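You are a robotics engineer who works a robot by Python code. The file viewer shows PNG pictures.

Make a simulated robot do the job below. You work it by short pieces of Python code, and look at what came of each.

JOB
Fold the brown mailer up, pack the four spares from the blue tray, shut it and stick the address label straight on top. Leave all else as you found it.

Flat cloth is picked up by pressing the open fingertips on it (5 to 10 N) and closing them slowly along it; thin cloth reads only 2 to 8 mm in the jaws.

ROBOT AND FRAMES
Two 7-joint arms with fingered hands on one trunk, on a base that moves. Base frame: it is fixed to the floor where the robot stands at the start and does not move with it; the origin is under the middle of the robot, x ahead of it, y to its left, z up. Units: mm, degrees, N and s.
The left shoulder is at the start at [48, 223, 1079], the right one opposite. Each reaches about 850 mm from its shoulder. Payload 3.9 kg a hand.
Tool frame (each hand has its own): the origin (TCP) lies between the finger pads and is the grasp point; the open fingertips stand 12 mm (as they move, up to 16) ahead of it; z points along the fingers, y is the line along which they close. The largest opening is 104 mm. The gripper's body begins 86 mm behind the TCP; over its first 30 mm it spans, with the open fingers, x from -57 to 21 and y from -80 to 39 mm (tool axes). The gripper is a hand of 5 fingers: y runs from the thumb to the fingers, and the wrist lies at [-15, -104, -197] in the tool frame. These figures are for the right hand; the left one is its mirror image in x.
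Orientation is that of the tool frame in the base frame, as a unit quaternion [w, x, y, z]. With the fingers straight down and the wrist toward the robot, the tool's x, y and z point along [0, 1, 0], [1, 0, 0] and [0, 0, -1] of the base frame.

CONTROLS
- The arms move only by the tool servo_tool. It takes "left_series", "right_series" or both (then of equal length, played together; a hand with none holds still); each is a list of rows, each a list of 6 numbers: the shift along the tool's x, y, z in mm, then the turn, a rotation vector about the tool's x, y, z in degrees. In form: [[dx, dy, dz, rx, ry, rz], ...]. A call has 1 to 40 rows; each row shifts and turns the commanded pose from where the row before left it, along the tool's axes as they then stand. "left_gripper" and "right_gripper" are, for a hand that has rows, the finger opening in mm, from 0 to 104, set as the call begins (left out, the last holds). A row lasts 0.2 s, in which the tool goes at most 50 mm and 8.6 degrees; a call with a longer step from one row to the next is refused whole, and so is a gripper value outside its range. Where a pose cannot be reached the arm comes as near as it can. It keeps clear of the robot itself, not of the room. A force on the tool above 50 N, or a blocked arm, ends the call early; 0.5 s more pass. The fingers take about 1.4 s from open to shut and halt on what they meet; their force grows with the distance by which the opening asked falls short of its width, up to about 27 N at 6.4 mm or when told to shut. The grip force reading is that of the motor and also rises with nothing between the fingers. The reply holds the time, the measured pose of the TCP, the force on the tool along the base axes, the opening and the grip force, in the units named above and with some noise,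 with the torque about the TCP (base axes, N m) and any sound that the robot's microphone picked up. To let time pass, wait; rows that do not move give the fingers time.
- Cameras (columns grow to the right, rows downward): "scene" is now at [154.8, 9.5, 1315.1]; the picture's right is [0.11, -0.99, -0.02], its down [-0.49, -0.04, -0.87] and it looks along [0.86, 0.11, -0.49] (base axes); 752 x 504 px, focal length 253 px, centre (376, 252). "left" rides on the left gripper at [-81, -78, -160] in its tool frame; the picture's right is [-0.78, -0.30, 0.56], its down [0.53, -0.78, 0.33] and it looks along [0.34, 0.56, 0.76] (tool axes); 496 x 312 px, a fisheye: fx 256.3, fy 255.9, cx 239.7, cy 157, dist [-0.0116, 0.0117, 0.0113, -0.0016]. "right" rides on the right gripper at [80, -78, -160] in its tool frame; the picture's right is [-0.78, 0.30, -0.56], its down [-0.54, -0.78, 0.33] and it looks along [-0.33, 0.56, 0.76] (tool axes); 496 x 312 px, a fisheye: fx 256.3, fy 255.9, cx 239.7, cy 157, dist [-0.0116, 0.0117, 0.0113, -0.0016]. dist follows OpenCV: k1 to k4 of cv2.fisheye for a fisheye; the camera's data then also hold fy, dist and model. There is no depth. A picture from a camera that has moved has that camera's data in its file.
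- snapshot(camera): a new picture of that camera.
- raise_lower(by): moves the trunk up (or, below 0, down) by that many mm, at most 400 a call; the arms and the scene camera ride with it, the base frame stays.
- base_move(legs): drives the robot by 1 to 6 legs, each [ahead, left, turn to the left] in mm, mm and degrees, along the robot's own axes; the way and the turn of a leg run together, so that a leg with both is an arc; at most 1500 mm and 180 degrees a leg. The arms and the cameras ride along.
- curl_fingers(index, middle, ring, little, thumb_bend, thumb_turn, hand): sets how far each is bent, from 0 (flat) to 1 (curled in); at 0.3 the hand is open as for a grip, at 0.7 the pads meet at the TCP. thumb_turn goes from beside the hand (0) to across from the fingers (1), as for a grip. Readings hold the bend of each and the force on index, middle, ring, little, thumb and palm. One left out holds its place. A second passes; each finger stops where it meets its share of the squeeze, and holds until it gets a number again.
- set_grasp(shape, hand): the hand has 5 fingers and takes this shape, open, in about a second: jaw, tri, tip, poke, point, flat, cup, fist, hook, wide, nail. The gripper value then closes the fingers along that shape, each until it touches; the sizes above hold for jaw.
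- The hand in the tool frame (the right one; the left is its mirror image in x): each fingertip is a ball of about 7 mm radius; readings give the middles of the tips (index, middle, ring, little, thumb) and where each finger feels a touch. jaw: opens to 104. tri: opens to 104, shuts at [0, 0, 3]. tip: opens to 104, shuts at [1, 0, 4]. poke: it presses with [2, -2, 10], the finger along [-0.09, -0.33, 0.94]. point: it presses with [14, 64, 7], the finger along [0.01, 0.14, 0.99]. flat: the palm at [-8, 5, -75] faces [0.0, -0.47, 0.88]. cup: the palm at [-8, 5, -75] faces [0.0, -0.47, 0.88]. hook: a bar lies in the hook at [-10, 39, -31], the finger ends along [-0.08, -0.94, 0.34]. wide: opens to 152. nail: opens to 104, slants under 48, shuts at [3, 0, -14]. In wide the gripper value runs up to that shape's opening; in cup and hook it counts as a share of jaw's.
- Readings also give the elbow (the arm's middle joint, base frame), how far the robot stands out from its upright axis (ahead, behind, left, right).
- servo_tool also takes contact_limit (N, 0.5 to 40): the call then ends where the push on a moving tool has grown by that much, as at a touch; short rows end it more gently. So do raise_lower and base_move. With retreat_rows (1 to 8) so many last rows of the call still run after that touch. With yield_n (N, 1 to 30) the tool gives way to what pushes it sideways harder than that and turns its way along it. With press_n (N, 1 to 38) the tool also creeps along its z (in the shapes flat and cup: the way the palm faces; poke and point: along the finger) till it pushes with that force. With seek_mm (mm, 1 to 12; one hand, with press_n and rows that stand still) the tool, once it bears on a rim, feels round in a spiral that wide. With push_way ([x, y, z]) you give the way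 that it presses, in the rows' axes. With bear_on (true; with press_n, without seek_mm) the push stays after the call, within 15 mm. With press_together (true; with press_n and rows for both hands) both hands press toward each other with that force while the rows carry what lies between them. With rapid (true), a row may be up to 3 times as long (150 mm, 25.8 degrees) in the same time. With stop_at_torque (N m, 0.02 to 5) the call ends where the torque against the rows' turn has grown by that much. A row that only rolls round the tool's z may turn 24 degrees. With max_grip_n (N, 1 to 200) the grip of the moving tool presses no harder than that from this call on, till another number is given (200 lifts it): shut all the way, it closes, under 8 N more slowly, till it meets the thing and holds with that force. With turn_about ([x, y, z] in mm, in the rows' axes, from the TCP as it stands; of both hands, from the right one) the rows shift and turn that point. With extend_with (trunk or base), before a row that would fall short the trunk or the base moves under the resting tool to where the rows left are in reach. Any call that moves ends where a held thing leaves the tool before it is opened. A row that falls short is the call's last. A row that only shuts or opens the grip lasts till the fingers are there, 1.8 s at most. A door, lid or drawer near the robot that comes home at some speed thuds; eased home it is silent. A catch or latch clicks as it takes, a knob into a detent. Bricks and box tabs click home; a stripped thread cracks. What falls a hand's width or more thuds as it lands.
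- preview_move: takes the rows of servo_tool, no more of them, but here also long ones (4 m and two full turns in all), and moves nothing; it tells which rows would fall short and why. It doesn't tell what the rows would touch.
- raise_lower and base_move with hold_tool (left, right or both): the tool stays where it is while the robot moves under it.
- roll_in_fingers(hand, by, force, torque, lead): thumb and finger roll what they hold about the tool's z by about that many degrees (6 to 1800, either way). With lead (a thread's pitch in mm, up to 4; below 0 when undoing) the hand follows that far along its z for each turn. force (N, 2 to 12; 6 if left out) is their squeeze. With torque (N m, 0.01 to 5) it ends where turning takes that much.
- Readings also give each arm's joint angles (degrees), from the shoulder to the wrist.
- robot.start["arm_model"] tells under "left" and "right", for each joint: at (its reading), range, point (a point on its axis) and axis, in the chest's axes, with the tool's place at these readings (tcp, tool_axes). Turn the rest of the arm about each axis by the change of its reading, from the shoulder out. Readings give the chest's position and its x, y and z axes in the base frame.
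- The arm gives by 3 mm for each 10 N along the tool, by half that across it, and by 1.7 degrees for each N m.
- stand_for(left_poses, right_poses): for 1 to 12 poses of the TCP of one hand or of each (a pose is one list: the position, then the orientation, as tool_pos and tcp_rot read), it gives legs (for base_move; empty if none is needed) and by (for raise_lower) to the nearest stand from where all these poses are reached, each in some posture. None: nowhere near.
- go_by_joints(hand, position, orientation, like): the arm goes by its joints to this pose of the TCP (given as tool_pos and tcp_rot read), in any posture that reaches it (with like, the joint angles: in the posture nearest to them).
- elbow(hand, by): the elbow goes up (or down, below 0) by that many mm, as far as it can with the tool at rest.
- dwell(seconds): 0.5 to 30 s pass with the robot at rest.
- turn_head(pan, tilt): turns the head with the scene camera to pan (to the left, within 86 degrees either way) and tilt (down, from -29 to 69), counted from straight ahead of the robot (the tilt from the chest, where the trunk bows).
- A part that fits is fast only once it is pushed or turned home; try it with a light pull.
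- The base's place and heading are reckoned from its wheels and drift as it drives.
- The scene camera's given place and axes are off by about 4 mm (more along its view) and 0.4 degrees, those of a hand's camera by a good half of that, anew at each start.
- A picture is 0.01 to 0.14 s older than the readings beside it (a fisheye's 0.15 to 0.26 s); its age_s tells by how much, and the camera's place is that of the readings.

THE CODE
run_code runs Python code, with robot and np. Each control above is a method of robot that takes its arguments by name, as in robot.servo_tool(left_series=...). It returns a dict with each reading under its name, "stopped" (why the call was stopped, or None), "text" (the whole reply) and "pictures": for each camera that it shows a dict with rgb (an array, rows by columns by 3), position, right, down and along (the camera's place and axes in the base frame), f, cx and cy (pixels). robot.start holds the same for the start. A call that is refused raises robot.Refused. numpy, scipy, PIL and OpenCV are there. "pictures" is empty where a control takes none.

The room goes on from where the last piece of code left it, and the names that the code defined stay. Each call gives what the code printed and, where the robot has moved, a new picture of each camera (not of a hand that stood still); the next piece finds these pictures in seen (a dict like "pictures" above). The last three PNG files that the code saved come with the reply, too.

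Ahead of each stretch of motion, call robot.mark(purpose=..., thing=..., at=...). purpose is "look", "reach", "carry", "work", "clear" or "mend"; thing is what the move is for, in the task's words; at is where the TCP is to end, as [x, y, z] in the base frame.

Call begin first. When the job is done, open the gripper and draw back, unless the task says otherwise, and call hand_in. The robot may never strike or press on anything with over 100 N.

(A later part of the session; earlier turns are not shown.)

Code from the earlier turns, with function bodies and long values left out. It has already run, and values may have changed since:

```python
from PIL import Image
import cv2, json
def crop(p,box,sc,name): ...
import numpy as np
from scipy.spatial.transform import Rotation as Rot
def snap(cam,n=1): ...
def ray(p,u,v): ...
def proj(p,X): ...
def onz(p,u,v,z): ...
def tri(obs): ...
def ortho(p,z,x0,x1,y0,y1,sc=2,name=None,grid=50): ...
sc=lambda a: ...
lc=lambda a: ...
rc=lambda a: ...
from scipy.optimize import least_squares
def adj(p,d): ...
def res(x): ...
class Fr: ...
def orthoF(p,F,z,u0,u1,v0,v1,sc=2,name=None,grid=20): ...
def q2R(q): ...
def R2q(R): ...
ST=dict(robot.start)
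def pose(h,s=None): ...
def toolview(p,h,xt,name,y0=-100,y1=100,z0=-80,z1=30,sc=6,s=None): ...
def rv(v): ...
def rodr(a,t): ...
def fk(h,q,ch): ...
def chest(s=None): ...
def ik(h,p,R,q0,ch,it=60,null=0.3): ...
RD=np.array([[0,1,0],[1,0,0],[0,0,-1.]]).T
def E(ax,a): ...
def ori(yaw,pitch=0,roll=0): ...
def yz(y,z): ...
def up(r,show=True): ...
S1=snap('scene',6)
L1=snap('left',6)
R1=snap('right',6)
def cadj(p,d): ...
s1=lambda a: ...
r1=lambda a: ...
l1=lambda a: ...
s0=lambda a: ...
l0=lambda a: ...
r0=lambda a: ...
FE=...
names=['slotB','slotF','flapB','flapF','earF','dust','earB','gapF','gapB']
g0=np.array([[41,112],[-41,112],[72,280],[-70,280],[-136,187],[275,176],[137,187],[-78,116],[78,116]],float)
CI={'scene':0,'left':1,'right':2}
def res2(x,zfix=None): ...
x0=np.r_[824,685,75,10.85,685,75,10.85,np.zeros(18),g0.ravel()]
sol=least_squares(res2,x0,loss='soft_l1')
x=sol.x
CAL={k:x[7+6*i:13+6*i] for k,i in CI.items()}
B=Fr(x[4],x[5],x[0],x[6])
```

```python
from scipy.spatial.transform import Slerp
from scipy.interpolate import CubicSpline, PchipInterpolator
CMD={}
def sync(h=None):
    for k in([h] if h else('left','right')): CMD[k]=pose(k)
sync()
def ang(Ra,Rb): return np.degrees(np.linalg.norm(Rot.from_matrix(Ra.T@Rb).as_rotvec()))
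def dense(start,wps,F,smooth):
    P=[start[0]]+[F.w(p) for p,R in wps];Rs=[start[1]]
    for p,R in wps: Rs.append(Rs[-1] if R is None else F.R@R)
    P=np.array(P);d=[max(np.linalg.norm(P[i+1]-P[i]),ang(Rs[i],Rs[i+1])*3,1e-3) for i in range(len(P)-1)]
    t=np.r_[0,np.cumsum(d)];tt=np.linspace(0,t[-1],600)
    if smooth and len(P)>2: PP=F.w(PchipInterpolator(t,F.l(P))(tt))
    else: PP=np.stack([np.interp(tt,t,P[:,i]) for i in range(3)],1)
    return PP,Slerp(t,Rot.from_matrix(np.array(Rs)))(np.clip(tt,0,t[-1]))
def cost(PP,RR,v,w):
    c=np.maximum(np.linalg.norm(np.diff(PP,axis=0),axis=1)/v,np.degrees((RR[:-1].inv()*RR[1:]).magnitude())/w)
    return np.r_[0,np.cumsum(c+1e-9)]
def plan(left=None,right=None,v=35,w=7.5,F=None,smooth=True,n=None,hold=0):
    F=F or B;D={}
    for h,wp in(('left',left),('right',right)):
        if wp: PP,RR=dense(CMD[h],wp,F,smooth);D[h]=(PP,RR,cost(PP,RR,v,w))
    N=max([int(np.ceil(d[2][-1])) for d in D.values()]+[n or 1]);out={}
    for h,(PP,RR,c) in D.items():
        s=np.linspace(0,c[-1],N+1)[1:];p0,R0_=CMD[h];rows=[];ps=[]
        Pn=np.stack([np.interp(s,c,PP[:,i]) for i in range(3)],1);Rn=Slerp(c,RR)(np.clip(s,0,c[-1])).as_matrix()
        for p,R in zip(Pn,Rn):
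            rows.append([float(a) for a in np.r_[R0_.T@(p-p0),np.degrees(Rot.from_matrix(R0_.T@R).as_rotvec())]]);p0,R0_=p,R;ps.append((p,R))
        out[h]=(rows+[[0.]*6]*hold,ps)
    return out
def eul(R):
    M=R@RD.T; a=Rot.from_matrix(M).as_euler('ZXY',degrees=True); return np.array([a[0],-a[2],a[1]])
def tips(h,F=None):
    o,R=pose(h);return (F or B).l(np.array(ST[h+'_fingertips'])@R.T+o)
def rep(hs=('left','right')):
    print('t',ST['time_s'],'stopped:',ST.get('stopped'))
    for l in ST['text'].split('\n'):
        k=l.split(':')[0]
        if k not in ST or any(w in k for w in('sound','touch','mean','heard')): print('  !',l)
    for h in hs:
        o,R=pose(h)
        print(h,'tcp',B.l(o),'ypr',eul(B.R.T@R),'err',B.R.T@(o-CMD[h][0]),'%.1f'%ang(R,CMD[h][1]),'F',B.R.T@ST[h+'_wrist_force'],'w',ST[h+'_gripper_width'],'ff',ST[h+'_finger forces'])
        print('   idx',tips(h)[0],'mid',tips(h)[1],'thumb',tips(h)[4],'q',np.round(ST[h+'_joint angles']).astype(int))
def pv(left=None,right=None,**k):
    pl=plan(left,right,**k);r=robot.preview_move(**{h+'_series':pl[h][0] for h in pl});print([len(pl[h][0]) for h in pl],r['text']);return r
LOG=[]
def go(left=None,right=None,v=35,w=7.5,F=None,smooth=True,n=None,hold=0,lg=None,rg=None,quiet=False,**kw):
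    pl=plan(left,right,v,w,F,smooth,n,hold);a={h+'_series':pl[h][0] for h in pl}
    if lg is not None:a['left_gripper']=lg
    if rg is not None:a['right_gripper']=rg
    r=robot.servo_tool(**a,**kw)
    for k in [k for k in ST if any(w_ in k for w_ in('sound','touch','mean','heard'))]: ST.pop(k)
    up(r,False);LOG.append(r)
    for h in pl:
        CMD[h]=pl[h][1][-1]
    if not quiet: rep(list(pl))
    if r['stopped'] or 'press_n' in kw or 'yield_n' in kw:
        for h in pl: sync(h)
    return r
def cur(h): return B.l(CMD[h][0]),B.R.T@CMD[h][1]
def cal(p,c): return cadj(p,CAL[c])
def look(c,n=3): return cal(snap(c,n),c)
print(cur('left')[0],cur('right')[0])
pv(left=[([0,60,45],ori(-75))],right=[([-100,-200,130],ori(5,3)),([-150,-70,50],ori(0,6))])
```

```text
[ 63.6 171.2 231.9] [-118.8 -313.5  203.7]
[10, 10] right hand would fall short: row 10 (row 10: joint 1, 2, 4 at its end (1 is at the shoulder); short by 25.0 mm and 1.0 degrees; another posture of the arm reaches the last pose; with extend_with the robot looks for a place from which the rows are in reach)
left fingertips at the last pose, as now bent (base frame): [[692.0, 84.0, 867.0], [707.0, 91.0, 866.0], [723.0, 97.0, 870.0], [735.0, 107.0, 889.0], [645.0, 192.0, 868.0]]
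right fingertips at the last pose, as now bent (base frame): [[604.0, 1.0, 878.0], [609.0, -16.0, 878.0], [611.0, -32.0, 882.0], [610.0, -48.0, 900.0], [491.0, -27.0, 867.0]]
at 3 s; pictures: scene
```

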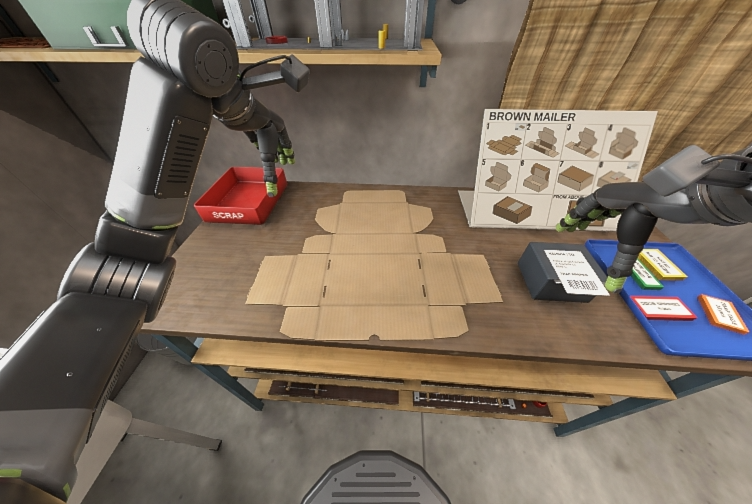

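```python
def jpath(h,p,R,like,n=10):
    q1,ep,er,P=ik(h,B.w(p),B.R@R,like,chest());q0=np.array(ST[h+'_joint angles'])
    print('q1',np.round(q1),round(ep),round(er))
    for s in np.linspace(0,1,n+1):
        t,Rr,P,A=fk(h,q0+(q1-q0)*s,chest());print('  ',B.l(t),eul(B.R.T@Rr),'elbow',B.l(P[3]))
    return q1
q1=jpath('right',[-140,-75,70],ori(5,5),[50,45,-50,135,30,-100,60])
for tgt,R in(([-150,-90,50],ori(10,6)),([-140,-90,10],ori(0,6))):
    pv(right=[([-100,-200,130],ori(5,3)),(tgt,R)])
```

```text
q1 [103.  35. -94. 142.  50. -95. 102.] 0 0
   [-121.1 -311.9  205.6] [-0.1 -0.1 -0. ] elbow [-463.6 -513.7  410. ]
   [-128.6 -333.1  180.7] [-7.6 -1.4  5.9] elbow [-476.4 -533.9  364. ]
   [-132.2 -333.   151.6] [-12.8  -3.9  11.5] elbow [-474.6 -546.8  316.2]
   [-131.5 -314.2  123.9] [-15.7  -7.   15.9] elbow [-458.2 -551.9  271.4]
   [-128.3 -280.8  101.5] [-16.5  -9.7  18.9] elbow [-429.  -549.3  233.9]
   [-125.4 -238.4   86.1] [-15.2 -11.4  20.3] elbow [-389.9 -539.1  207.4]
   [-125.3 -192.9   77.2] [-12.1 -11.4  19.8] elbow [-344.8 -521.6  194.3]
   [-128.5 -150.    72.8] [-7.7 -9.7 17.5] elbow [-298.  -497.7  195.7]
   [-133.9 -114.2   70.6] [-2.9 -6.2 13.3] elbow [-254.1 -467.9  211.5]
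   [-138.8  -88.7   69.5] [ 1.5 -1.3  7.4] elbow [-217.1 -433.3  240.1]
   [-140.  -75.   70.] [5. 5. 0.] elbow [-190.2 -394.8  278.8]
[9] right hand would fall short: row 8, 9 (row 8: joint 4 at its end (1 is at the shoulder); short by 11.0 mm and 1.0 degrees; the last pose is in reach with the trunk moved by 50.0 mm; with extend_with the robot looks for a place from which the rows are in reach)
right fingertips at the last pose, as now bent (base frame): [[604.0, -9.0, 878.0], [611.0, -25.0, 877.0], [617.0, -41.0, 881.0], [619.0, -56.0, 900.0], [498.0, -57.0, 867.0]]
[9] right hand would fall short: row 9 (row 9: joint 1, 2, 4 at its end (1 is at the shoulder); short by 21.0 mm and 1.0 degrees; another posture of the arm reaches the last pose; with extend_with the robot looks for a place from which the rows are in reach)
right fingertips at the last pose, as now bent (base frame): [[618.0, -17.0, 838.0], [622.0, -33.0, 837.0], [625.0, -50.0, 841.0], [624.0, -66.0, 860.0], [505.0, -45.0, 827.0]]
at 3 s; pictures: scene
```

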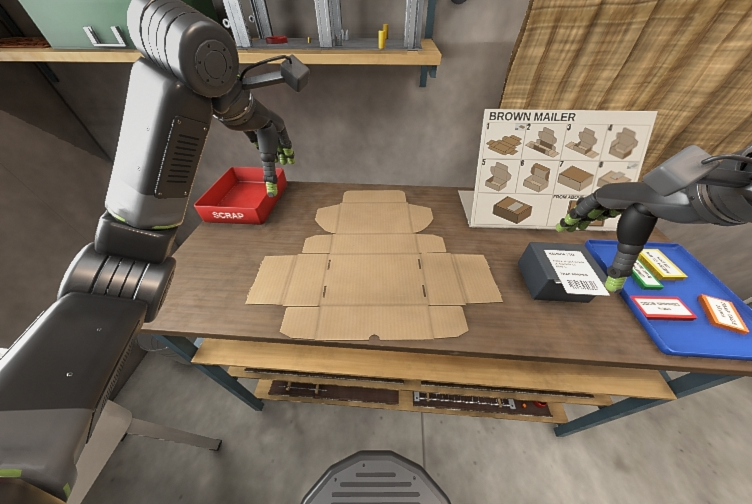

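```python
robot.mark(purpose='reach',thing='brown mailer, front wall',at=[float(a) for a in B.w([-140,-60,40])])
up(robot.raise_lower(by=90,hold_tool='both'),False);rep();print(ST['chest position'],ST['chest axes'],ST['trunk travel left (down, up)'])
up(robot.set_grasp(shape='nail',hand='right'),False);sync();print(ST['right_fingertips'],ST['right_gripper_width'])
q1=jpath('right',[-140,-60,70],ori(0,5),[20,25,-45,130,0,-85,40],5)
pv(left=[([0,60,45],ori(-75))],right=[([-110,-200,130],ori(0,3)),([-140,-60,40],ori(0,6))])
```

```text
t 5.3 stopped: None
left tcp [ 62.9 170.7 232.3] ypr [-0.3 -0.1  0.2] err [-0.7 -0.5  0.4] 0.0 F [ 0.1 -0.3  0.6] w 103.9 ff [0.0, 0.1, 0.0, 0.0, 0.0, 0.1]
   idx [120.6 164.4 229.8] mid [122.9 181.7 228.1] thumb [  3.6 171.9 231.1] q [  67   24  -35   94   36 -103   34]
right tcp [-119.1 -313.3  203.4] ypr [-0.1 -0.2  0. ] err [-0.3  0.2 -0.3] 0.1 F [ 0.6 -0.5  0.5] w 103.5 ff [0.0, 0.1, 0.0, 0.0, 0.0, 0.0]
   idx [ -61.1 -307.4  200.9] mid [ -59.8 -324.2  199.2] thumb [-178.4 -313.5  201.7] q [-10 117  11 132  75 -48  63]
[160.6, -23.6, 1174.2] [[0.9813, 0.1885, -0.0398], [-0.1886, 0.9821, 0.0009], [0.0393, 0.0067, 0.9992]] [-290.0, 101.0]
[[0.2, 58.3, 2.9], [-9.6, -3.9, -45.4], [-25.4, -7.2, -51.3], [-37.3, -8.5, -56.0], [-0.2, -59.3, 1.9]] 103.5
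q1 [  22.   10.  -43.  132.   -8. -109.   40.] 0 0
   [-120.3 -311.2  205.4] [-0.2  0.   0.1] elbow [-444.5 -513.   495.6]
   [-130.7 -366.   143. ] [-5.8  0.6 -1.8] elbow [-473.5 -549.5  380.7]
   [-138.7 -355.    71.1] [-7.9 -0.4 -2.6] elbow [-476.2 -538.   257.7]
   [-136.8 -285.1   22.1] [-6.8 -1.  -2.6] elbow [-453.  -480.2  149.7]
   [-131.8 -177.5   19.5] [-3.6  0.7 -1.8] elbow [-412.9 -384.9   76.2]
   [-140.  -60.   70.] [0. 5. 0.] elbow [-370.7 -266.2   49.3]
[10, 10] right hand would fall short: row 8, 9, 10 (row 8: joint 1, 2 at its end (1 is at the shoulder); short by 22.0 mm and 0.0 degrees; another posture of the arm reaches the last pose; with extend_with the robot looks for a place from which the rows are in reach)
left fingertips at the last pose, as now bent (base frame): [[692.0, 83.0, 867.0], [708.0, 90.0, 866.0], [723.0, 97.0, 870.0], [736.0, 106.0, 889.0], [646.0, 191.0, 868.0]]
right fingertips at the last pose, as now bent (base frame): [[613.0, 7.0, 868.0], [550.0, -15.0, 910.0], [548.0, -31.0, 916.0], [549.0, -44.0, 920.0], [499.0, -16.0, 857.0]]
at 6 s; pictures: scene
```

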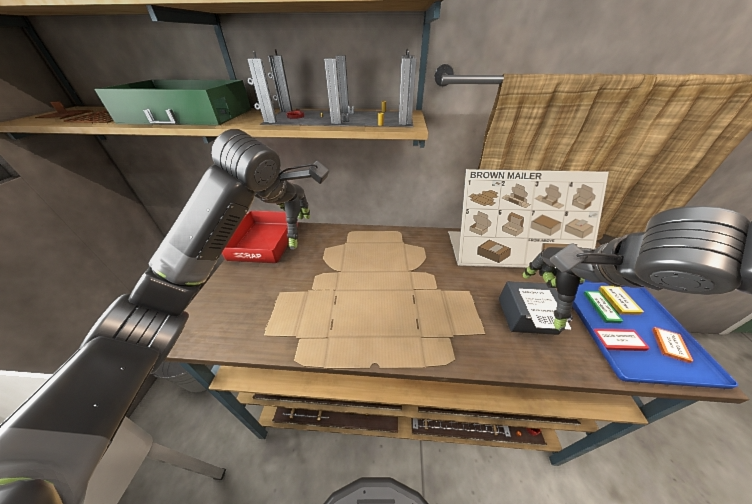

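```python
up(robot.elbow(hand='right',by=-280),False);rep(['right']);print(B.l(ST['right_elbow']))
wl=[([0,60,40],ori(-75))];wr=[([-115,-200,130],ori(0,3)),([-138,-70,30],ori(0,6))]
r=pv(left=wl,right=wr)
if 'fall short' not in r['text']:
    go(left=wl,right=wr,lg=70,rg=40)
    print(ST['right_fingertips'],ST['left_fingertips'],ST['right_bend'])
```

```text
t 8.1 stopped: None
right tcp [-119.2 -313.6  203.6] ypr [-0.1 -0.2 -0.1] err [-0.2 -0.3 -0.4] 0.2 F [ 0.1  0.1 -0.3] w 103.9 ff [0.0, 0.1, 0.0, 0.0, 0.0, 0.0]
   idx [ -60.6 -313.6  201.5] mid [-122.9 -323.3  250.4] thumb [-178.8 -313.5  201.9] q [-56  99  67 132  70 -70  54]
[-433.4 -543.4  379.4]
[10, 10] right hand would fall short: row 8, 9, 10 (row 8: joint 1, 2 at its end (1 is at the shoulder); short by 19.0 mm and 0.0 degrees; another posture of the arm reaches the last pose; with extend_with the robot looks for a place from which the rows are in reach)
left fingertips at the last pose, as now bent (base frame): [[692.0, 83.0, 862.0], [708.0, 90.0, 861.0], [723.0, 97.0, 865.0], [736.0, 106.0, 884.0], [646.0, 191.0, 863.0]]
right fingertips at the last pose, as now bent (base frame): [[617.0, -3.0, 859.0], [554.0, -25.0, 901.0], [553.0, -41.0, 909.0], [553.0, -52.0, 915.0], [502.0, -25.0, 847.0]]
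at 8 s; pictures: scene
```

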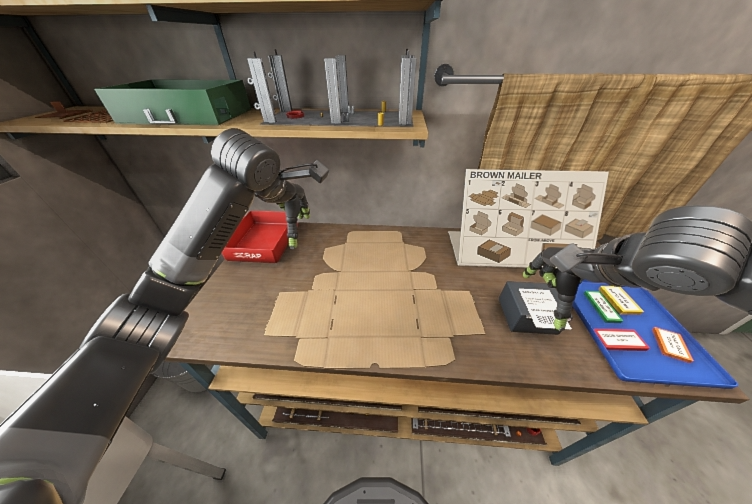

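```python
q1=jpath('right',[-135,-85,110],ori(0,5),[40,35,-50,135,15,-95,50],8)
q1=jpath('right',[-135,-70,70],ori(0,5),[30,35,-45,135,15,-95,50],8)
```

```text
q1 [  65.   35.  -75.  136.   30. -105.   84.] 0 0
   [-121.  -311.1  204.7] [-0.1 -0.1 -0. ] elbow [-433.8 -544.5  379.9]
   [-139.8 -366.6  181.3] [-12.2  -1.6  -0.2] elbow [-473.2 -551.   355.7]
   [-158.1 -388.1  148. ] [-21.3  -4.1   2.1] elbow [-495.6 -550.   314.8]
   [-165.9 -373.6  112.1] [-26.4  -7.5   5.4] elbow [-495.4 -541.1  266.1]
   [-161.4 -328.5   84.3] [-27.2 -10.4   8.6] elbow [-471.1 -524.2  220. ]
   [-150.1 -263.8   72.4] [-23.9 -11.3  10.7] elbow [-425.6 -500.   186.8]
   [-140.1 -193.3   76.7] [-17.1  -9.1  10.6] elbow [-366.2 -469.3  174.6]
   [-135.8 -130.3   91.6] [-8.4 -3.4  7.3] elbow [-302.3 -433.6  187.6]
   [-135.  -85.  110.] [0. 5. 0.] elbow [-244.3 -394.2  225.7]
q1 [  42.   26.  -61.  132.   11. -108.   67.] 0 0
   [-121.  -311.1  204.7] [-0.1 -0.1 -0. ] elbow [-433.8 -544.5  379.9]
   [-139.6 -379.6  175.1] [-11.9  -1.1  -2.5] elbow [-477.1 -551.3  351.1]
   [-162.5 -413.8  134.3] [-20.8  -3.2  -2.6] elbow [-505.4 -548.9  306.5]
   [-177.2 -410.3   88.2] [-25.9  -6.2  -1.3] elbow [-513.8 -536.8  253. ]
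   [-177.7 -372.1   47.7] [-27.   -9.    0.7] elbow [-500.2 -515.3  199. ]
   [-166.1 -307.9   23.5] [-24.1 -10.2   2.6] elbow [-466.  -485.   153.1]
   [-149.8 -228.8   20.9] [-18.   -8.5   3.8] elbow [-415.7 -447.   122.7]
   [-137.4 -146.2   38.6] [-9.5 -3.4  3.3] elbow [-356.3 -402.9  112.6]
   [-135.  -70.   70.] [0. 5. 0.] elbow [-295.8 -354.5  124.6]
at 8 s; pictures: none, as the robot has not moved
```

```python
def gj(h,p,R,like):
    r=robot.go_by_joints(hand=h,position=[float(a) for a in B.w(p)],orientation=R2q(B.R@R),like=[float(a) for a in like]);up(r,False);CMD[h]=(B.w(p),B.R@R);rep([h]);return r
gj('right',[-135,-85,110],ori(0,5),[65,35,-75,136,30,-105,84])
wl=[([0,70,35],ori(-75))];wr=[([-138,-85,30],ori(0,6))]
r=pv(left=wl,right=wr)
if 'fall short' not in r['text']:
    go(left=wl,right=wr,lg=70,rg=40)
    print(ST['right_fingertips'],ST['left_fingertips'],ST['right_bend'])
```

```text
t 13.4 stopped: None
right tcp [-135.4  -85.4  109.5] ypr [0. 5. 0.] err [-0.4 -0.4 -0.5] 0.1 F [-0.2 -0.2 -0.4] w 103.9 ff [0.0, 0.0, 0.0, 0.0, 0.1, 0.0]
   idx [-76.9 -85.3 112.9] mid [-143.4  -95.1  155.8] thumb [-194.6  -85.4  102.3] q [  67   35  -77  136   30 -104   86]
[10, 10] every row is in reach
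left fingertips at the last pose, as now bent (base frame): [[690.0, 93.0, 857.0], [706.0, 100.0, 856.0], [721.0, 106.0, 860.0], [733.0, 116.0, 879.0], [644.0, 201.0, 858.0]]
right fingertips at the last pose, as now bent (base frame): [[622.0, -19.0, 858.0], [558.0, -41.0, 900.0], [557.0, -57.0, 908.0], [558.0, -68.0, 914.0], [507.0, -41.0, 846.0]]
t 16.7 stopped: None
left tcp [-0.6 69.2 35.8] ypr [-74.8   0.1  -0.2] err [-0.6 -0.8  0.8] 0.3 F [-0.   0.9 -0.3] w 71.1 ff [0.0, 0.0, 0.0, 0.1, 0.0, 0.1]
   idx [ 4.9 27.1 31.7] mid [20.9 32.  31.2] thumb [-12.3 109.1  32.7] q [ 50  23 -42  84  68 -78 -37]
right tcp [-138.   -84.2   31. ] ypr [ 0.   5.7 -0.1] err [-0.   0.8  1. ] 0.3 F [-0.3 -0.4 -0.5] w 40.7 ff [0.1, 0.1, 0.0, 0.0, 0.1, 0.0]
   idx [-112.4  -81.9   47.3] mid [-146.5  -93.8   77.2] thumb [-166.1  -82.9   43.6] q [ 59  36 -86 131  16 -96  88]
[[2.3, 27.1, -13.7], [-9.7, -3.9, -46.8], [-25.3, -6.8, -55.5], [-35.5, -7.6, -62.0], [1.3, -26.7, -15.3]] [[-5.7, 42.0, 4.2], [11.0, 41.5, 4.6], [27.4, 43.4, -0.1], [43.1, 44.5, -13.1], [-0.8, -41.6, 3.1]] [0.64, 0.93, 0.95, 0.96, 0.43, 1.0]
at 17 s; pictures: scene, right, left
```

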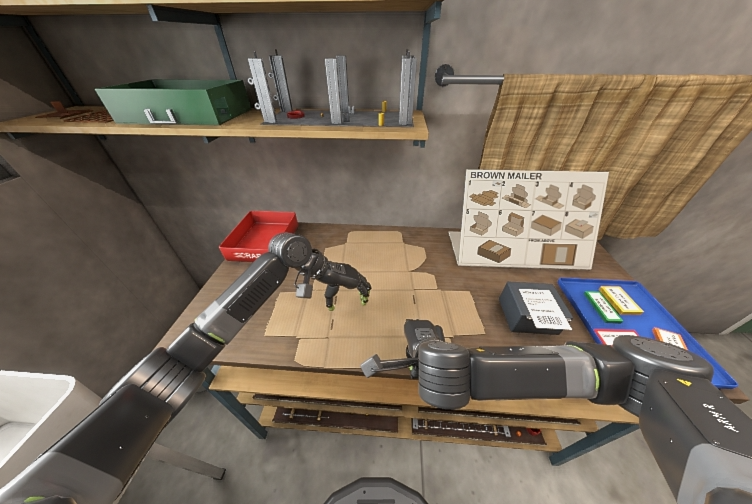

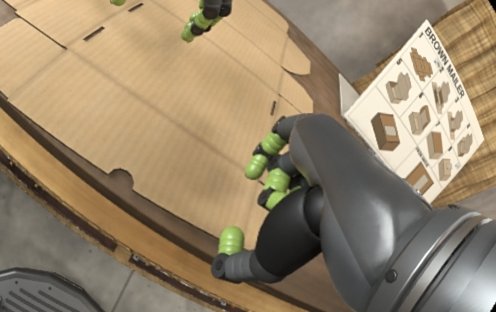

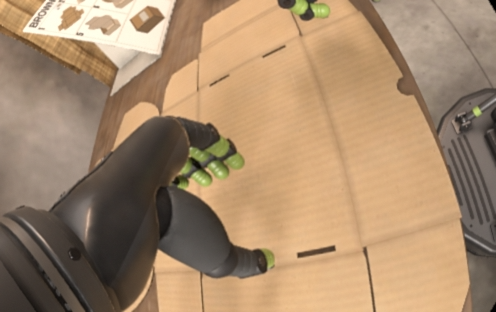

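```python
R2=look('right',5);L2=look('left',5)
toolview(R2,'right',1,'a.png',-70,70,-70,20,8)
crop(R2,(190,100,330,300),6,'b.png')
crop(L2,(260,0,350,40),12,'c.png')
```

```text
at 17 s; pictures: a.png, b.png, c.png
```

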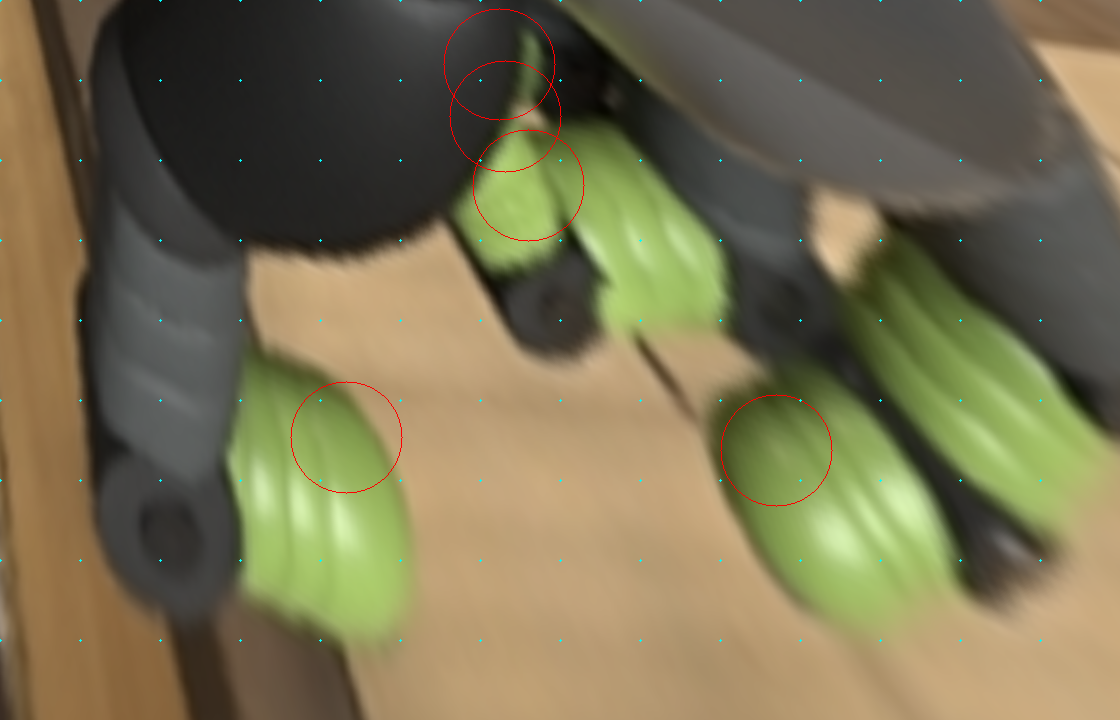

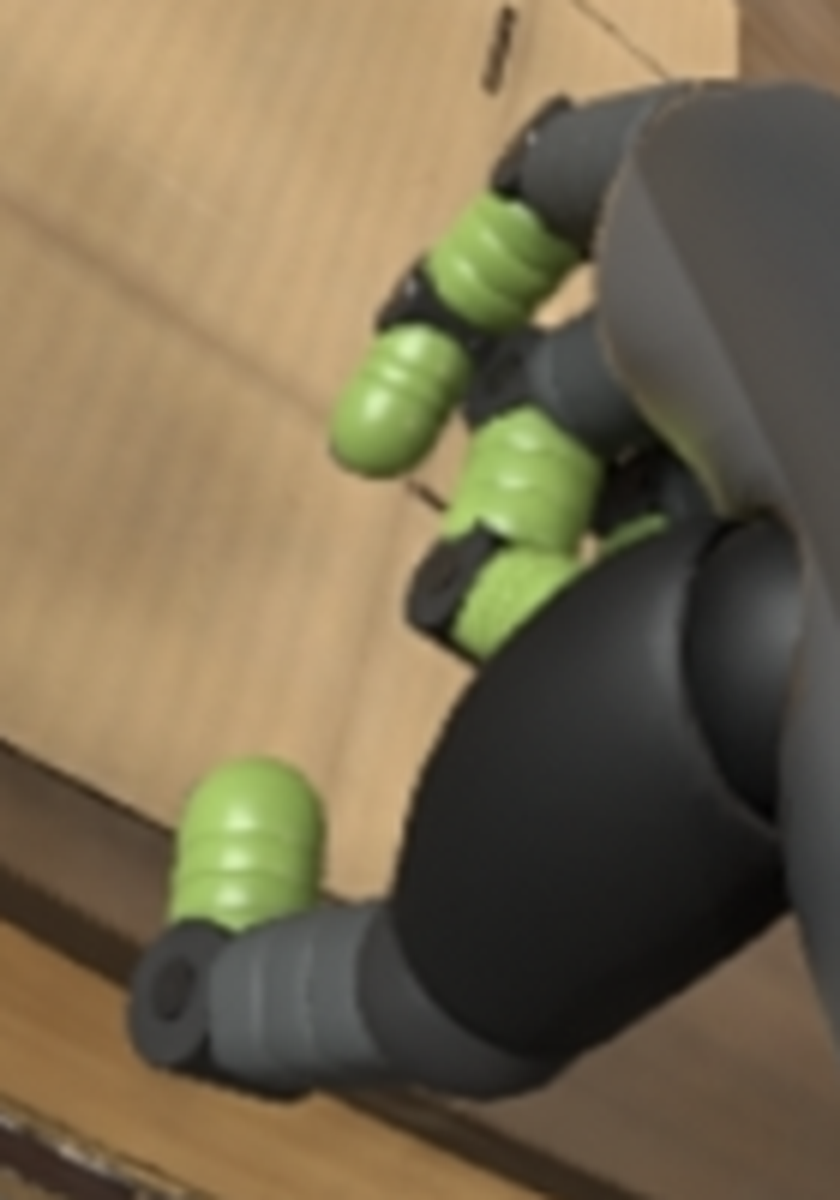

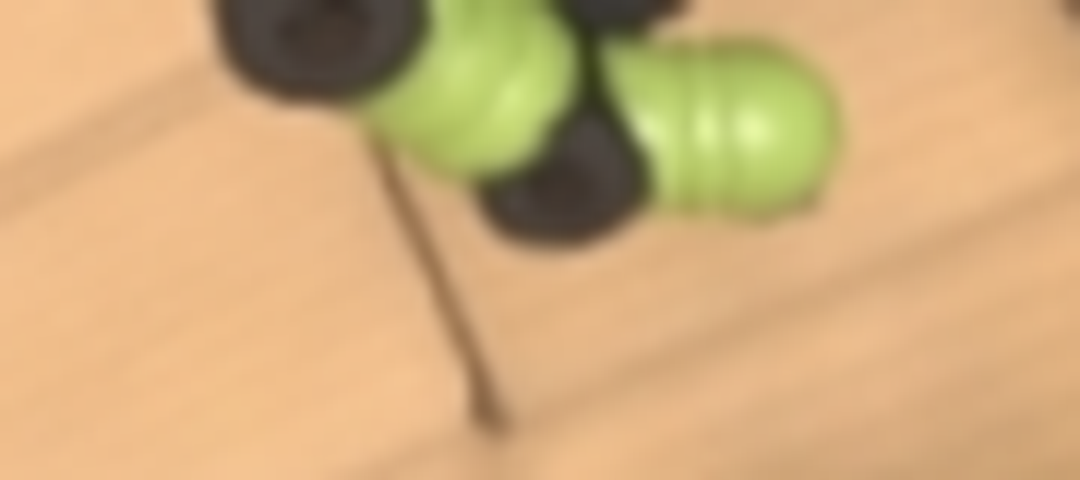

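```python
robot.mark(purpose='work',thing='brown mailer, hold the floor panel down',at=[float(a) for a in B.w([0,58,10])])
go(left=[([0,58,19],ori(-75))],v=20)
r=go(left=[([0,58,19],None)],hold=3,press_n=8,bear_on=True)
print(r['text'])
```

```text
t 17.5 stopped: None
left tcp [-1.6 56.5 21.1] ypr [-74.8  -0.1  -0.2] err [-1.6 -1.5  2.1] 0.3 F [-0.  -0.6  0. ] w 71.1 ff [0.0, 0.1, 0.0, 0.1, 0.0, 0.0]
   idx [ 3.9 14.5 16.9] mid [19.9 19.4 16.4] thumb [-13.3  96.5  18. ] q [ 49  21 -43  82  67 -76 -37]
t 18.9 stopped: None
  ! left_mean force: [0.01, 0.13, 3.34]
  ! left_touch: [-, [7.8, 41.6, 11.8], -, -, [-3.2, -48.1, 11.0]]
  ! right_mean force: [-0.18, -0.11, 0.18]
left tcp [-2.5 56.6 10.1] ypr [-74.8   0.2   0.2] err [-2.5 -1.4 -8.9] 0.3 F [ 0.4 -1.7  9.3] w 70.9 ff [0.1, 3.9, 0.0, 0.1, 5.2, 0.1]
   idx [ 3.  14.6  6. ] mid [19.  19.4  5.7] thumb [-14.4  97.7   7.2] q [ 48  21 -43  82  67 -75 -38]
time_s: 18.9
left_tool_pos: [671.1, 134.9, 833.6]
left_tcp_rot: [0.001, 0.974, 0.227, 0.002]
left_wrist_force: [0.7, -1.6, 9.3]
left_mean force: [0.01, 0.13, 3.34]
left_still pressing with: 8
left_torque: [0.11, 0.05, -0.02]
left_gripper_width: 70.9
left_finger_force: 0.1
left_shape: jaw
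left_bend: [0.43, 0.44, 0.43, 0.43, 0.42, 0.99]
left_finger forces: [0.1, 3.9, 0.0, 0.1, 5.2, 0.1]
left_fingertips: [[-5.7, 42.0, 4.2], [11.0, 41.5, 4.6], [27.4, 43.4, -0.1], [43.1, 44.5, -13.1], [-0.7, -42.8, 2.8]]
left_touch: [-, [7.8, 41.6, 11.8], -, -, [-3.2, -48.1, 11.0]]
left_joint angles: [48.0, 21.2, -42.8, 81.6, 66.7, -75.2, -38.3]
left_elbow: [364.2, 350.8, 968.7]
right_tool_pos: [564.6, -29.6, 854.7]
right_tcp_rot: [0.034, 0.635, 0.771, 0.039]
right_wrist_force: [0.6, 0.2, -0.4]
right_mean force: [-0.18, -0.11, 0.18]
right_torque: [-0.01, -0.01, 0.02]
right_gripper_width: 40.7
right_finger_force: 0.0
right_shape: nail
right_bend: [0.64, 0.93, 0.95, 0.96, 0.43, 1.0]
right_finger forces: [0.0, 0.0, 0.0, 0.0, 0.0, 0.0]
right_fingertips: [[2.3, 27.1, -13.7], [-9.7, -3.9, -46.8], [-25.3, -6.8, -55.5], [-35.5, -7.6, -62.0], [1.3, -26.7, -15.3]]
right_joint angles: [58.7, 36.0, -86.3, 131.3, 15.8, -95.8, 88.3]
right_elbow: [503.0, -367.9, 1024.9]
left joints allow a turn about the tool's z of: [80.0, -140.0]
trunk travel left (down, up): [-290.0, 101.0]
robot x, y, heading: [177.6, -21.9, 11.0]
stands out: [581.0, 373.0, 408.0, 463.0]
chest position: [159.1, -23.5, 1175.6]
chest axes: [[0.9813, 0.1884, -0.039], [-0.1885, 0.9821, 0.0004], [0.0384, 0.007, 0.9992]]
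head pan, tilt: [0.1, 38.0]
at 19 s; pictures: scene, left
```

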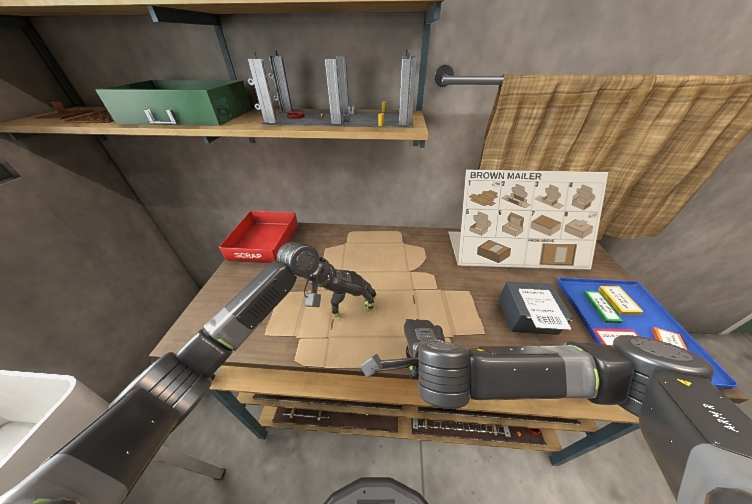

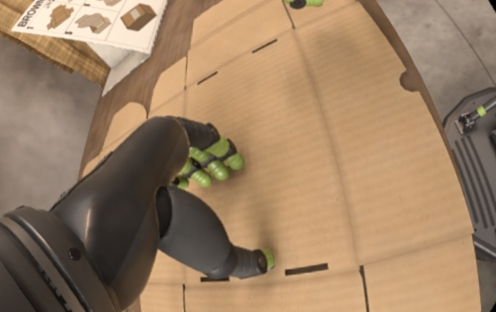

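```python
sol=least_squares(res2,x,loss='soft_l1',kwargs=dict(zfix=822.2));x=sol.x
CAL={k:x[7+6*i:13+6*i] for k,i in CI.items()};B=Fr(x[4],x[5],822.2,x[6]);print(np.round(x[:7],2).tolist(),dict(zip(names,np.round(x[25:].reshape(-1,2),1).tolist())))
def hinge(p,ax,a):
    T=np.eye(4);R=rodr(np.array(ax,float),np.radians(a));T[:3,:3]=R;T[:3,3]=np.array(p)-R@np.array(p,float);return T
DEF=dict(f=0,b=0,lid=0,tuck=0,efL=0,efR=0,ebL=0,ebR=0,sL=0,sR=0,s1L=0,s1R=0,s2L=0,s2R=0,dL=0,dR=0)
def model(**k):
    a=dict(DEF);a.update(k);o={};zc=-0.9
    def add(n,T,pts): P=np.array([[u,v,0,1] for u,v in pts],float);o[n]=(P@T.T)[:,:3]
    I=np.eye(4);add('floor',I,[(-76,-117),(76,-117),(76,117),(-76,117)])
    Tf=hinge((-76,0,zc),(0,1,0),a['f']);add('f',Tf,[(-76,-115),(-76,115),(-154.5,115),(-154.5,-115)])
    Tb=hinge((76,0,zc),(0,-1,0),a['b']);add('b',Tb,[(76,-115),(76,115),(154,115),(154,-115)])
    Tl=Tb@hinge((154,0,zc),(0,-1,0),a['lid']);add('lid',Tl,[(154,-107),(154,107),(304,107),(304,-107)])
    Tt=Tl@hinge((304,0,zc),(0,-1,0),a['tuck']);add('tuck',Tt,[(304,-103),(304,103),(358,103),(370,98),(375,86),(375,-86),(370,-98),(358,-103)])
    for n,s in(('L',1),('R',-1)):
        add('ef'+n,Tf@hinge((0,s*115,zc),(s,0,0),a['ef'+n]),[(-80,s*115),(-80,s*187),(-137,s*187),(-149,s*163),(-152.5,s*115)])
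        add('eb'+n,Tb@hinge((0,s*115,zc),(s,0,0),a['eb'+n]),[(80,s*115),(80,s*187),(137,s*187),(149,s*163),(152.5,s*115)])
        Ts=hinge((0,s*117,zc),(s,0,0),a['s'+n]);add('s'+n,Ts,[(-77.5,s*117),(77.5,s*117),(77.5,s*196),(-77.5,s*196)])
        T1=Ts@hinge((0,s*196,zc),(s,0,0),a['s1'+n]);add('s1'+n,T1,[(-74,s*196),(74,s*196),(74,s*202.5),(-74,s*202.5)])
        T2=T1@hinge((0,s*202.5,zc),(s,0,0),a['s2'+n]);add('s2'+n,T2,[(-74,s*202.5),(74,s*202.5),(70.5,s*279),(-70.5,s*279)])
        add('d'+n,Tl@hinge((0,s*107,zc),(s,0,0),a['d'+n]),[(156,s*107),(158,s*124),(171,s*142),(190,s*159),(219,s*176),(273,s*176),(297,s*107)])
        for u in(-40.5,40.5): add('slot%s%d'%(n,u),I,[(u-15.5,s*110),(u+15.5,s*110),(u+15.5,s*113.5),(u-15.5,s*113.5)])
    return o
ANG=dict(DEF)
def ov(p,name,box=None,sc=3,F=None,only=None,pts=None,**k):
    F=F or B;a=dict(ANG);a.update(k);H,W=p['rgb'].shape[:2];box=box or(0,0,W,H)
    im=np.array(Image.fromarray(p['rgb']).crop(box).resize((int((box[2]-box[0])*sc),int((box[3]-box[1])*sc)),Image.LANCZOS))
    for n,P in model(**a).items():
        if only is not None and n not in only: continue
        Q=np.vstack([np.linspace(P[i],P[(i+1)%len(P)],12) for i in range(len(P))])
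        uv=(proj(p,F.w(Q))-box[:2])*sc
        cv2.polylines(im,[np.round((uv-.5)*8).astype(np.int32)],True,(0,90,255),1,cv2.LINE_AA,3)
    if pts is not None:
        for uv in (proj(p,F.w(np.array(pts)))-box[:2])*sc: cv2.drawMarker(im,(int(uv[0]),int(uv[1])),(255,0,0),0,10)
    Image.fromarray(im).save(name)
ov(look('right'),'a.png');ov(look('left'),'b.png');ov(look('scene'),'c.png',(240,210,510,400),5)
```

```text
[822.27, 685.87, 77.37, 10.71, 684.79, 79.96, 11.02] {'slotB': [40.6, 112.0], 'slotF': [-40.6, 111.9], 'flapB': [70.2, 278.9], 'flapF': [-70.9, 279.3], 'earF': [-137.2, 187.4], 'dust': [272.3, 176.2], 'earB': [136.7, 187.8], 'gapF': [-79.0, 117.0], 'gapB': [78.2, 116.9]}
at 19 s; pictures: a.png, b.png, c.png
```

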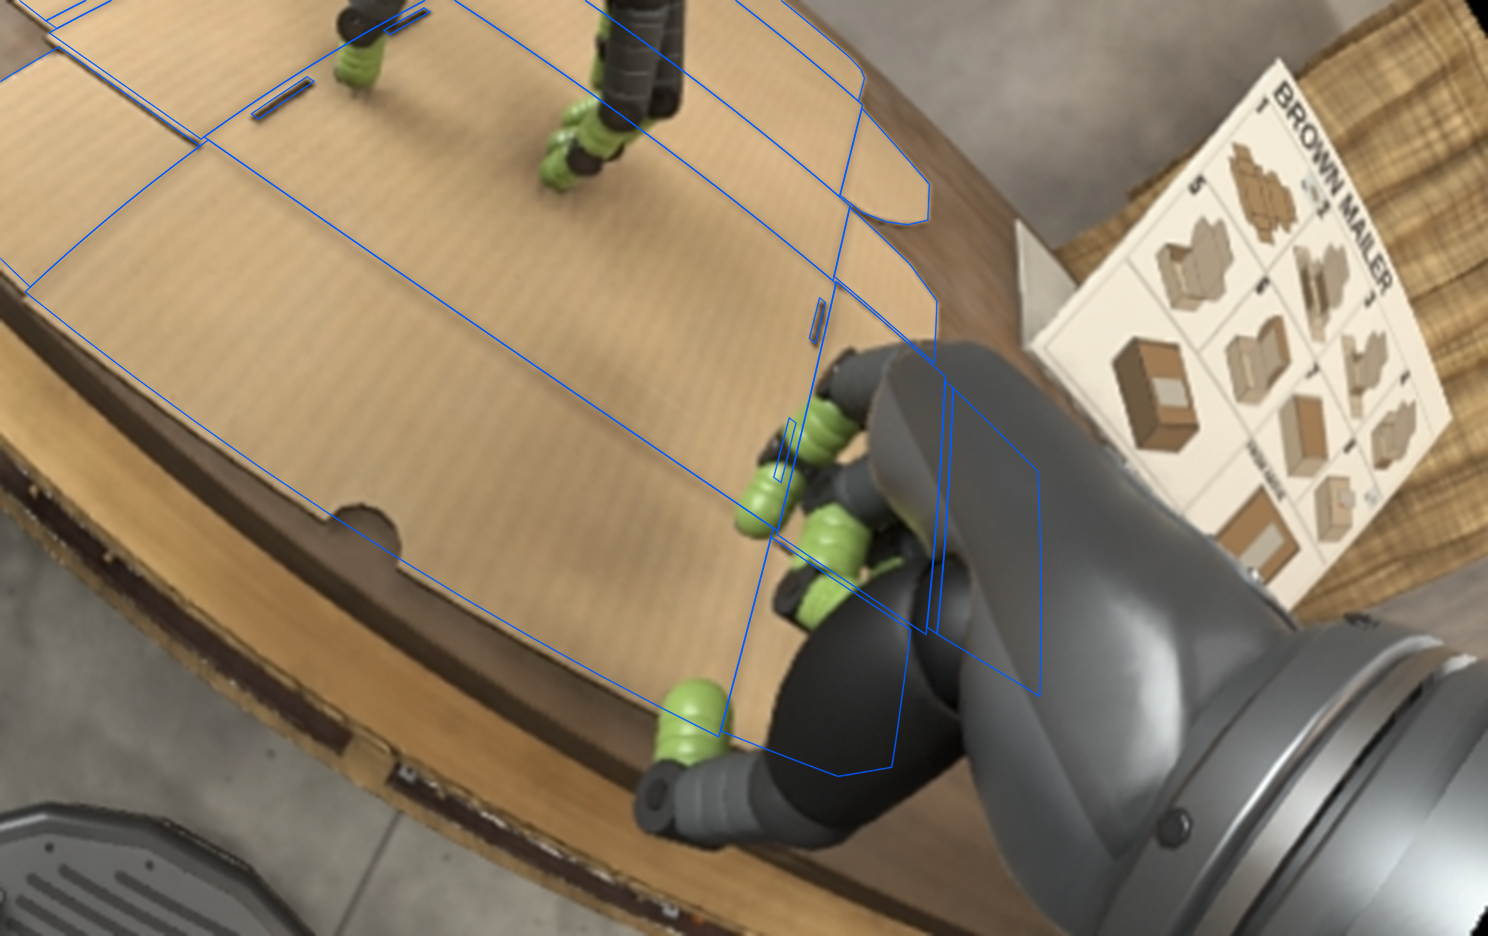

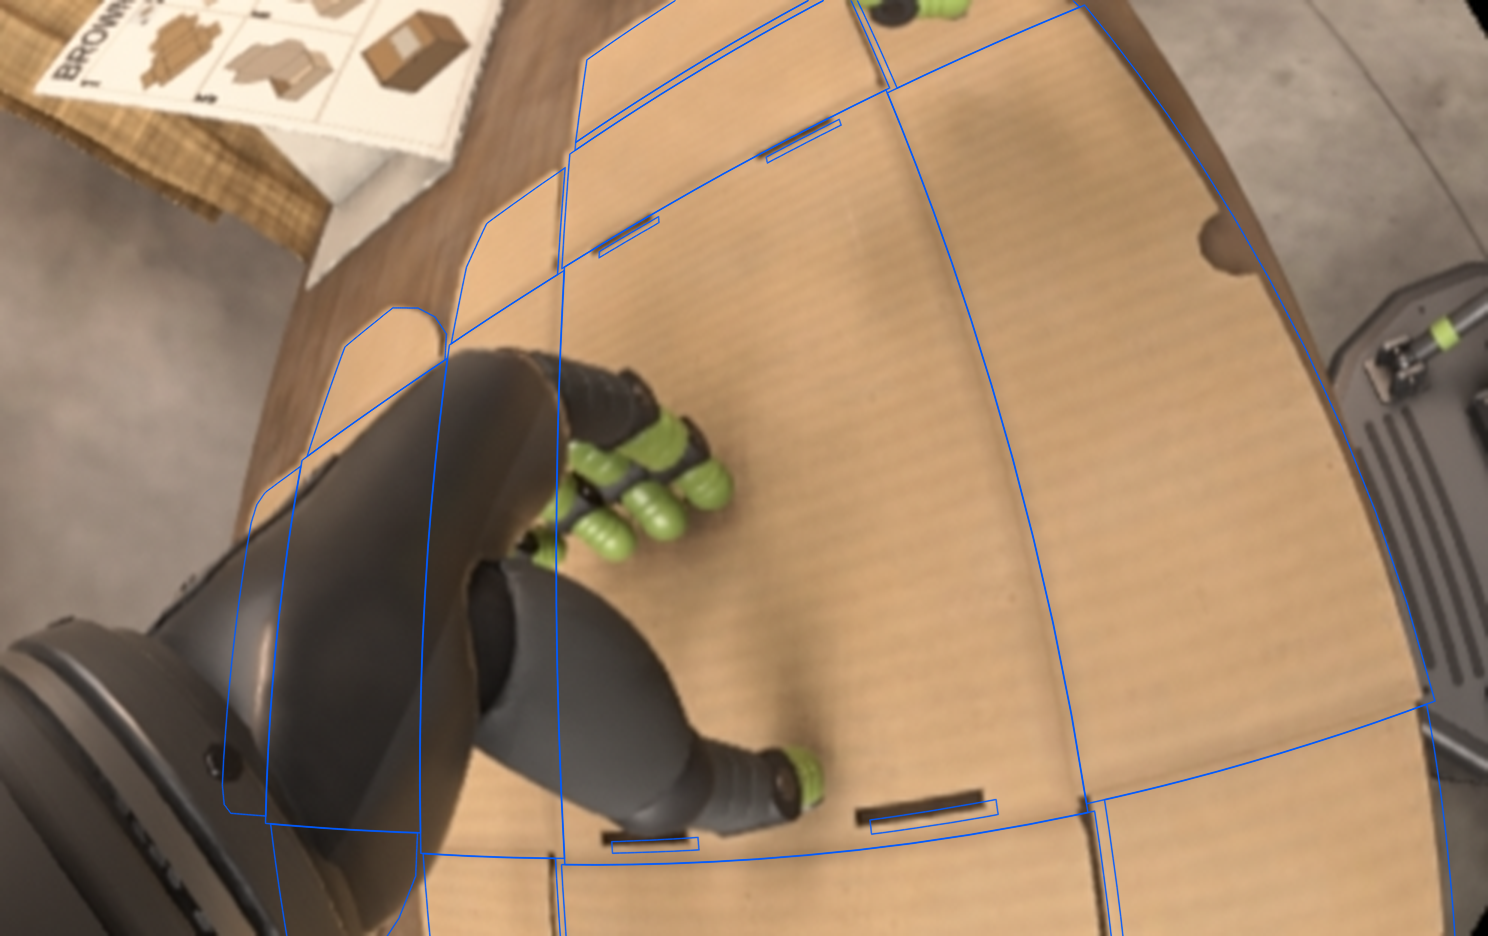

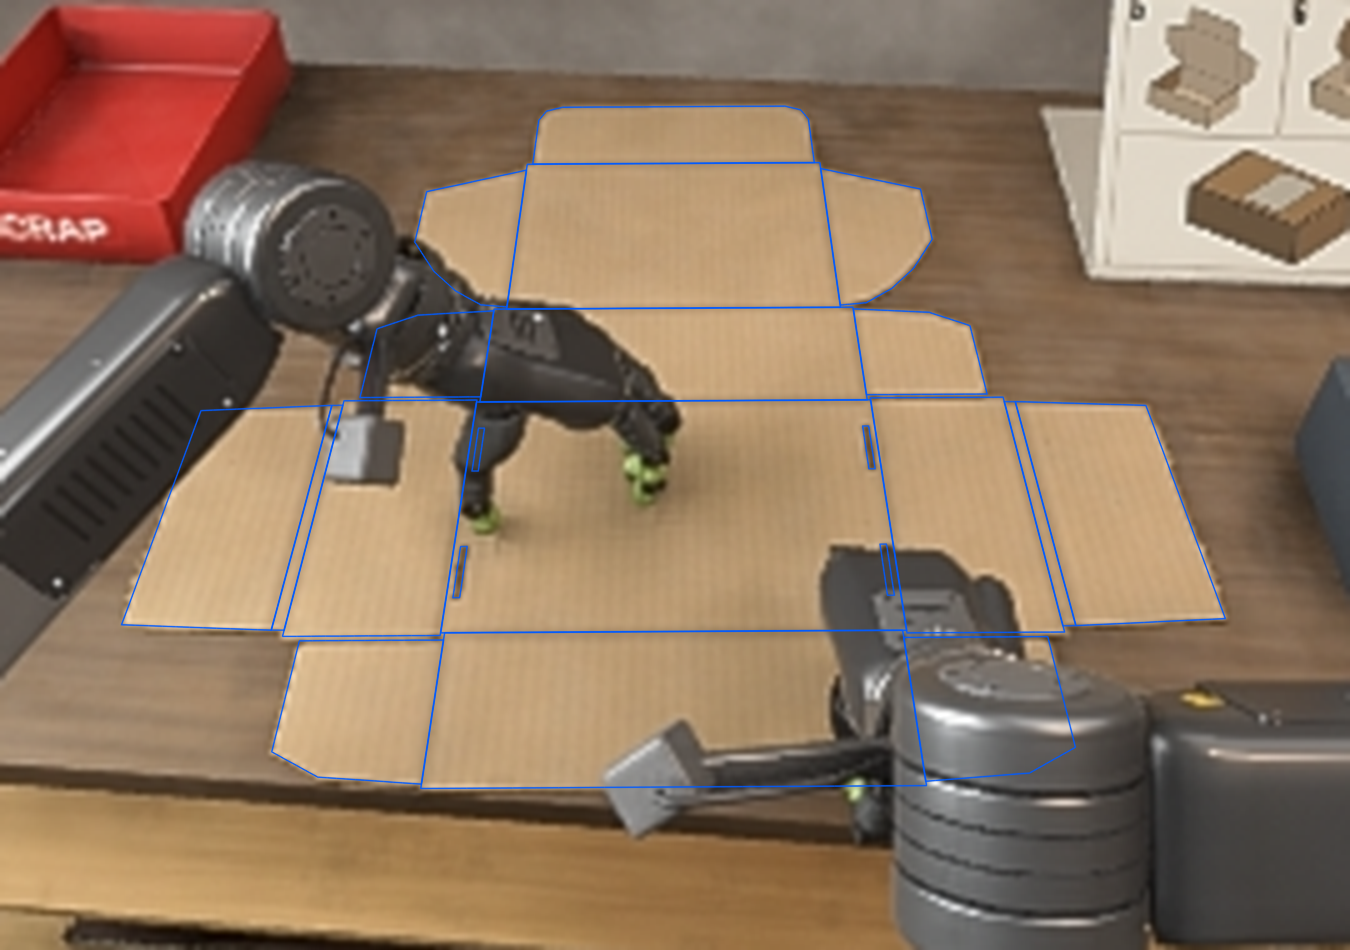

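```python
_go=go
def go(left=None,right=None,keep=False,**k):
    if not keep:
        if left: sync('left')
        if right: sync('right')
    return _go(left,right,**k)
def tcp_for(tip_tool,target,R): return np.array(target,float)-R@np.array(tip_tool,float)
robot.mark(purpose='reach',thing='brown mailer, front wall edge',at=[float(a) for a in B.w([-138,-85,-6])])
Rn=ori(0,6);p=tcp_for([1.3,-26.7,-15.3],[-166,-85,13],Rn);print(p)
go(right=[(p,Rn)],v=20)
r=go(right=[(cur('right')[0]*0+p,Rn)],hold=4,press_n=3)
print(ST['right_touch'] if 'right_touch' in ST else None, ST['right_fingertips'])
```

```text
[-137.8  -86.3    0.6]
t 20.6 stopped: None
  ! left_touch: [-, [8.5, 41.5, 12.4], -, -, [-3.7, -47.7, 10.6]]
right tcp [-136.5  -85.2   -0.6] ypr [ 0.   5.9 -0.2] err [ 1.3  1.1 -1.2] 0.2 F [ 0.6 -0.5  0.1] w 40.7 ff [0.0, 0.0, 0.0, 0.0, 0.0, 0.0]
   idx [-111.   -82.9   15.8] mid [-145.2  -94.8   45.6] thumb [-164.6  -83.9   11.9] q [ 56  36 -89 128  11 -91  89]
t 22.2 stopped: None
  ! left_mean force: [-1.84, 1.12, 8.19]
  ! left_touch: [-, [7.9, 41.3, 12.4], -, -, [-3.7, -46.7, 10.7]]
  ! right_mean force: [0.0, -0.2, 0.03]
  ! right_touch: [-, -, -, -, [-3.4, -29.8, -7.1]]
right tcp [-137.7  -86.3   -6.3] ypr [0.1 5.9 0.4] err [ 0.1 -0.  -6.9] 0.4 F [-0.3  0.8  1.3] w 40.7 ff [0.1, 0.0, 0.1, 0.0, 1.1, 0.0]
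   idx [-112.2  -84.1   10.1] mid [-146.4  -96.4   39.8] thumb [-165.9  -85.2    6.2] q [ 55  37 -89 127  10 -90  90]
[None, None, None, None, [-3.4, -29.8, -7.1]] [[2.3, 27.1, -13.7], [-9.7, -3.9, -46.8], [-25.3, -6.8, -55.5], [-35.5, -7.6, -62.0], [1.3, -26.7, -15.3]]
at 22 s; pictures: scene, right
```

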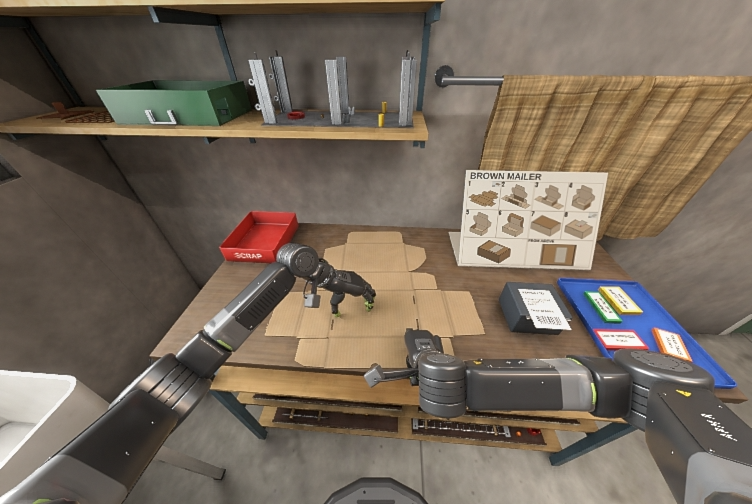

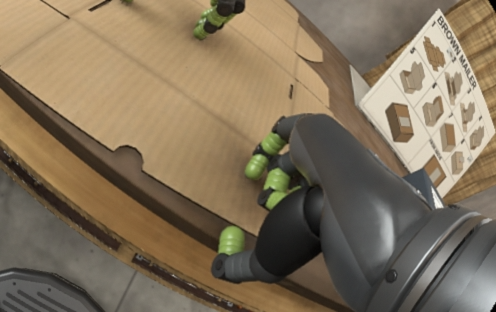

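```python
robot.mark(purpose='work',thing='brown mailer, lift the front wall',at=[float(a) for a in B.w([-124,-86,-6])])
sync('right');p=cur('right')[0]
r=go(right=[(p+[12,0,0],None)],v=2,press_n=3,contact_limit=6)
print(ST.get('right_touch'), ST['right_fingertips'])
ov(look('right'),'a.png',(120,130,330,300),6)
```

```text
t 24.0 stopped: stopped in row 7 (right hand): the force on the tool changed by as much as was asked; the commanded pose now lies on the row's line, as far along as the tool got
  ! left_touch: [-, [9.1, 44.4, 11.6], -, -, [-3.9, -48.9, 11.0]]
  ! right_touch: [-, -, -, -, [-1.3, -28.0, -7.1]]
right tcp [-129.2  -87.3   -6. ] ypr [0.1 5.5 0.5] err [-3.4 -1.   0.3] 0.4 F [-0.3  0.2  1.9] w 40.8 ff [0.0, 0.1, 0.0, 0.1, 2.3, 0.0]
   idx [-103.5  -85.1   10.3] mid [-137.5  -97.4   40.1] thumb [-158.8  -86.7    6.3] q [ 55  37 -88 126  12 -89  89]
[None, None, None, None, [-1.3, -28.0, -7.1]] [[2.3, 27.1, -13.7], [-9.7, -3.9, -46.8], [-25.3, -6.8, -55.5], [-35.5, -7.6, -62.0], [0.7, -28.3, -15.1]]
at 24 s; pictures: scene, right, a.png
```

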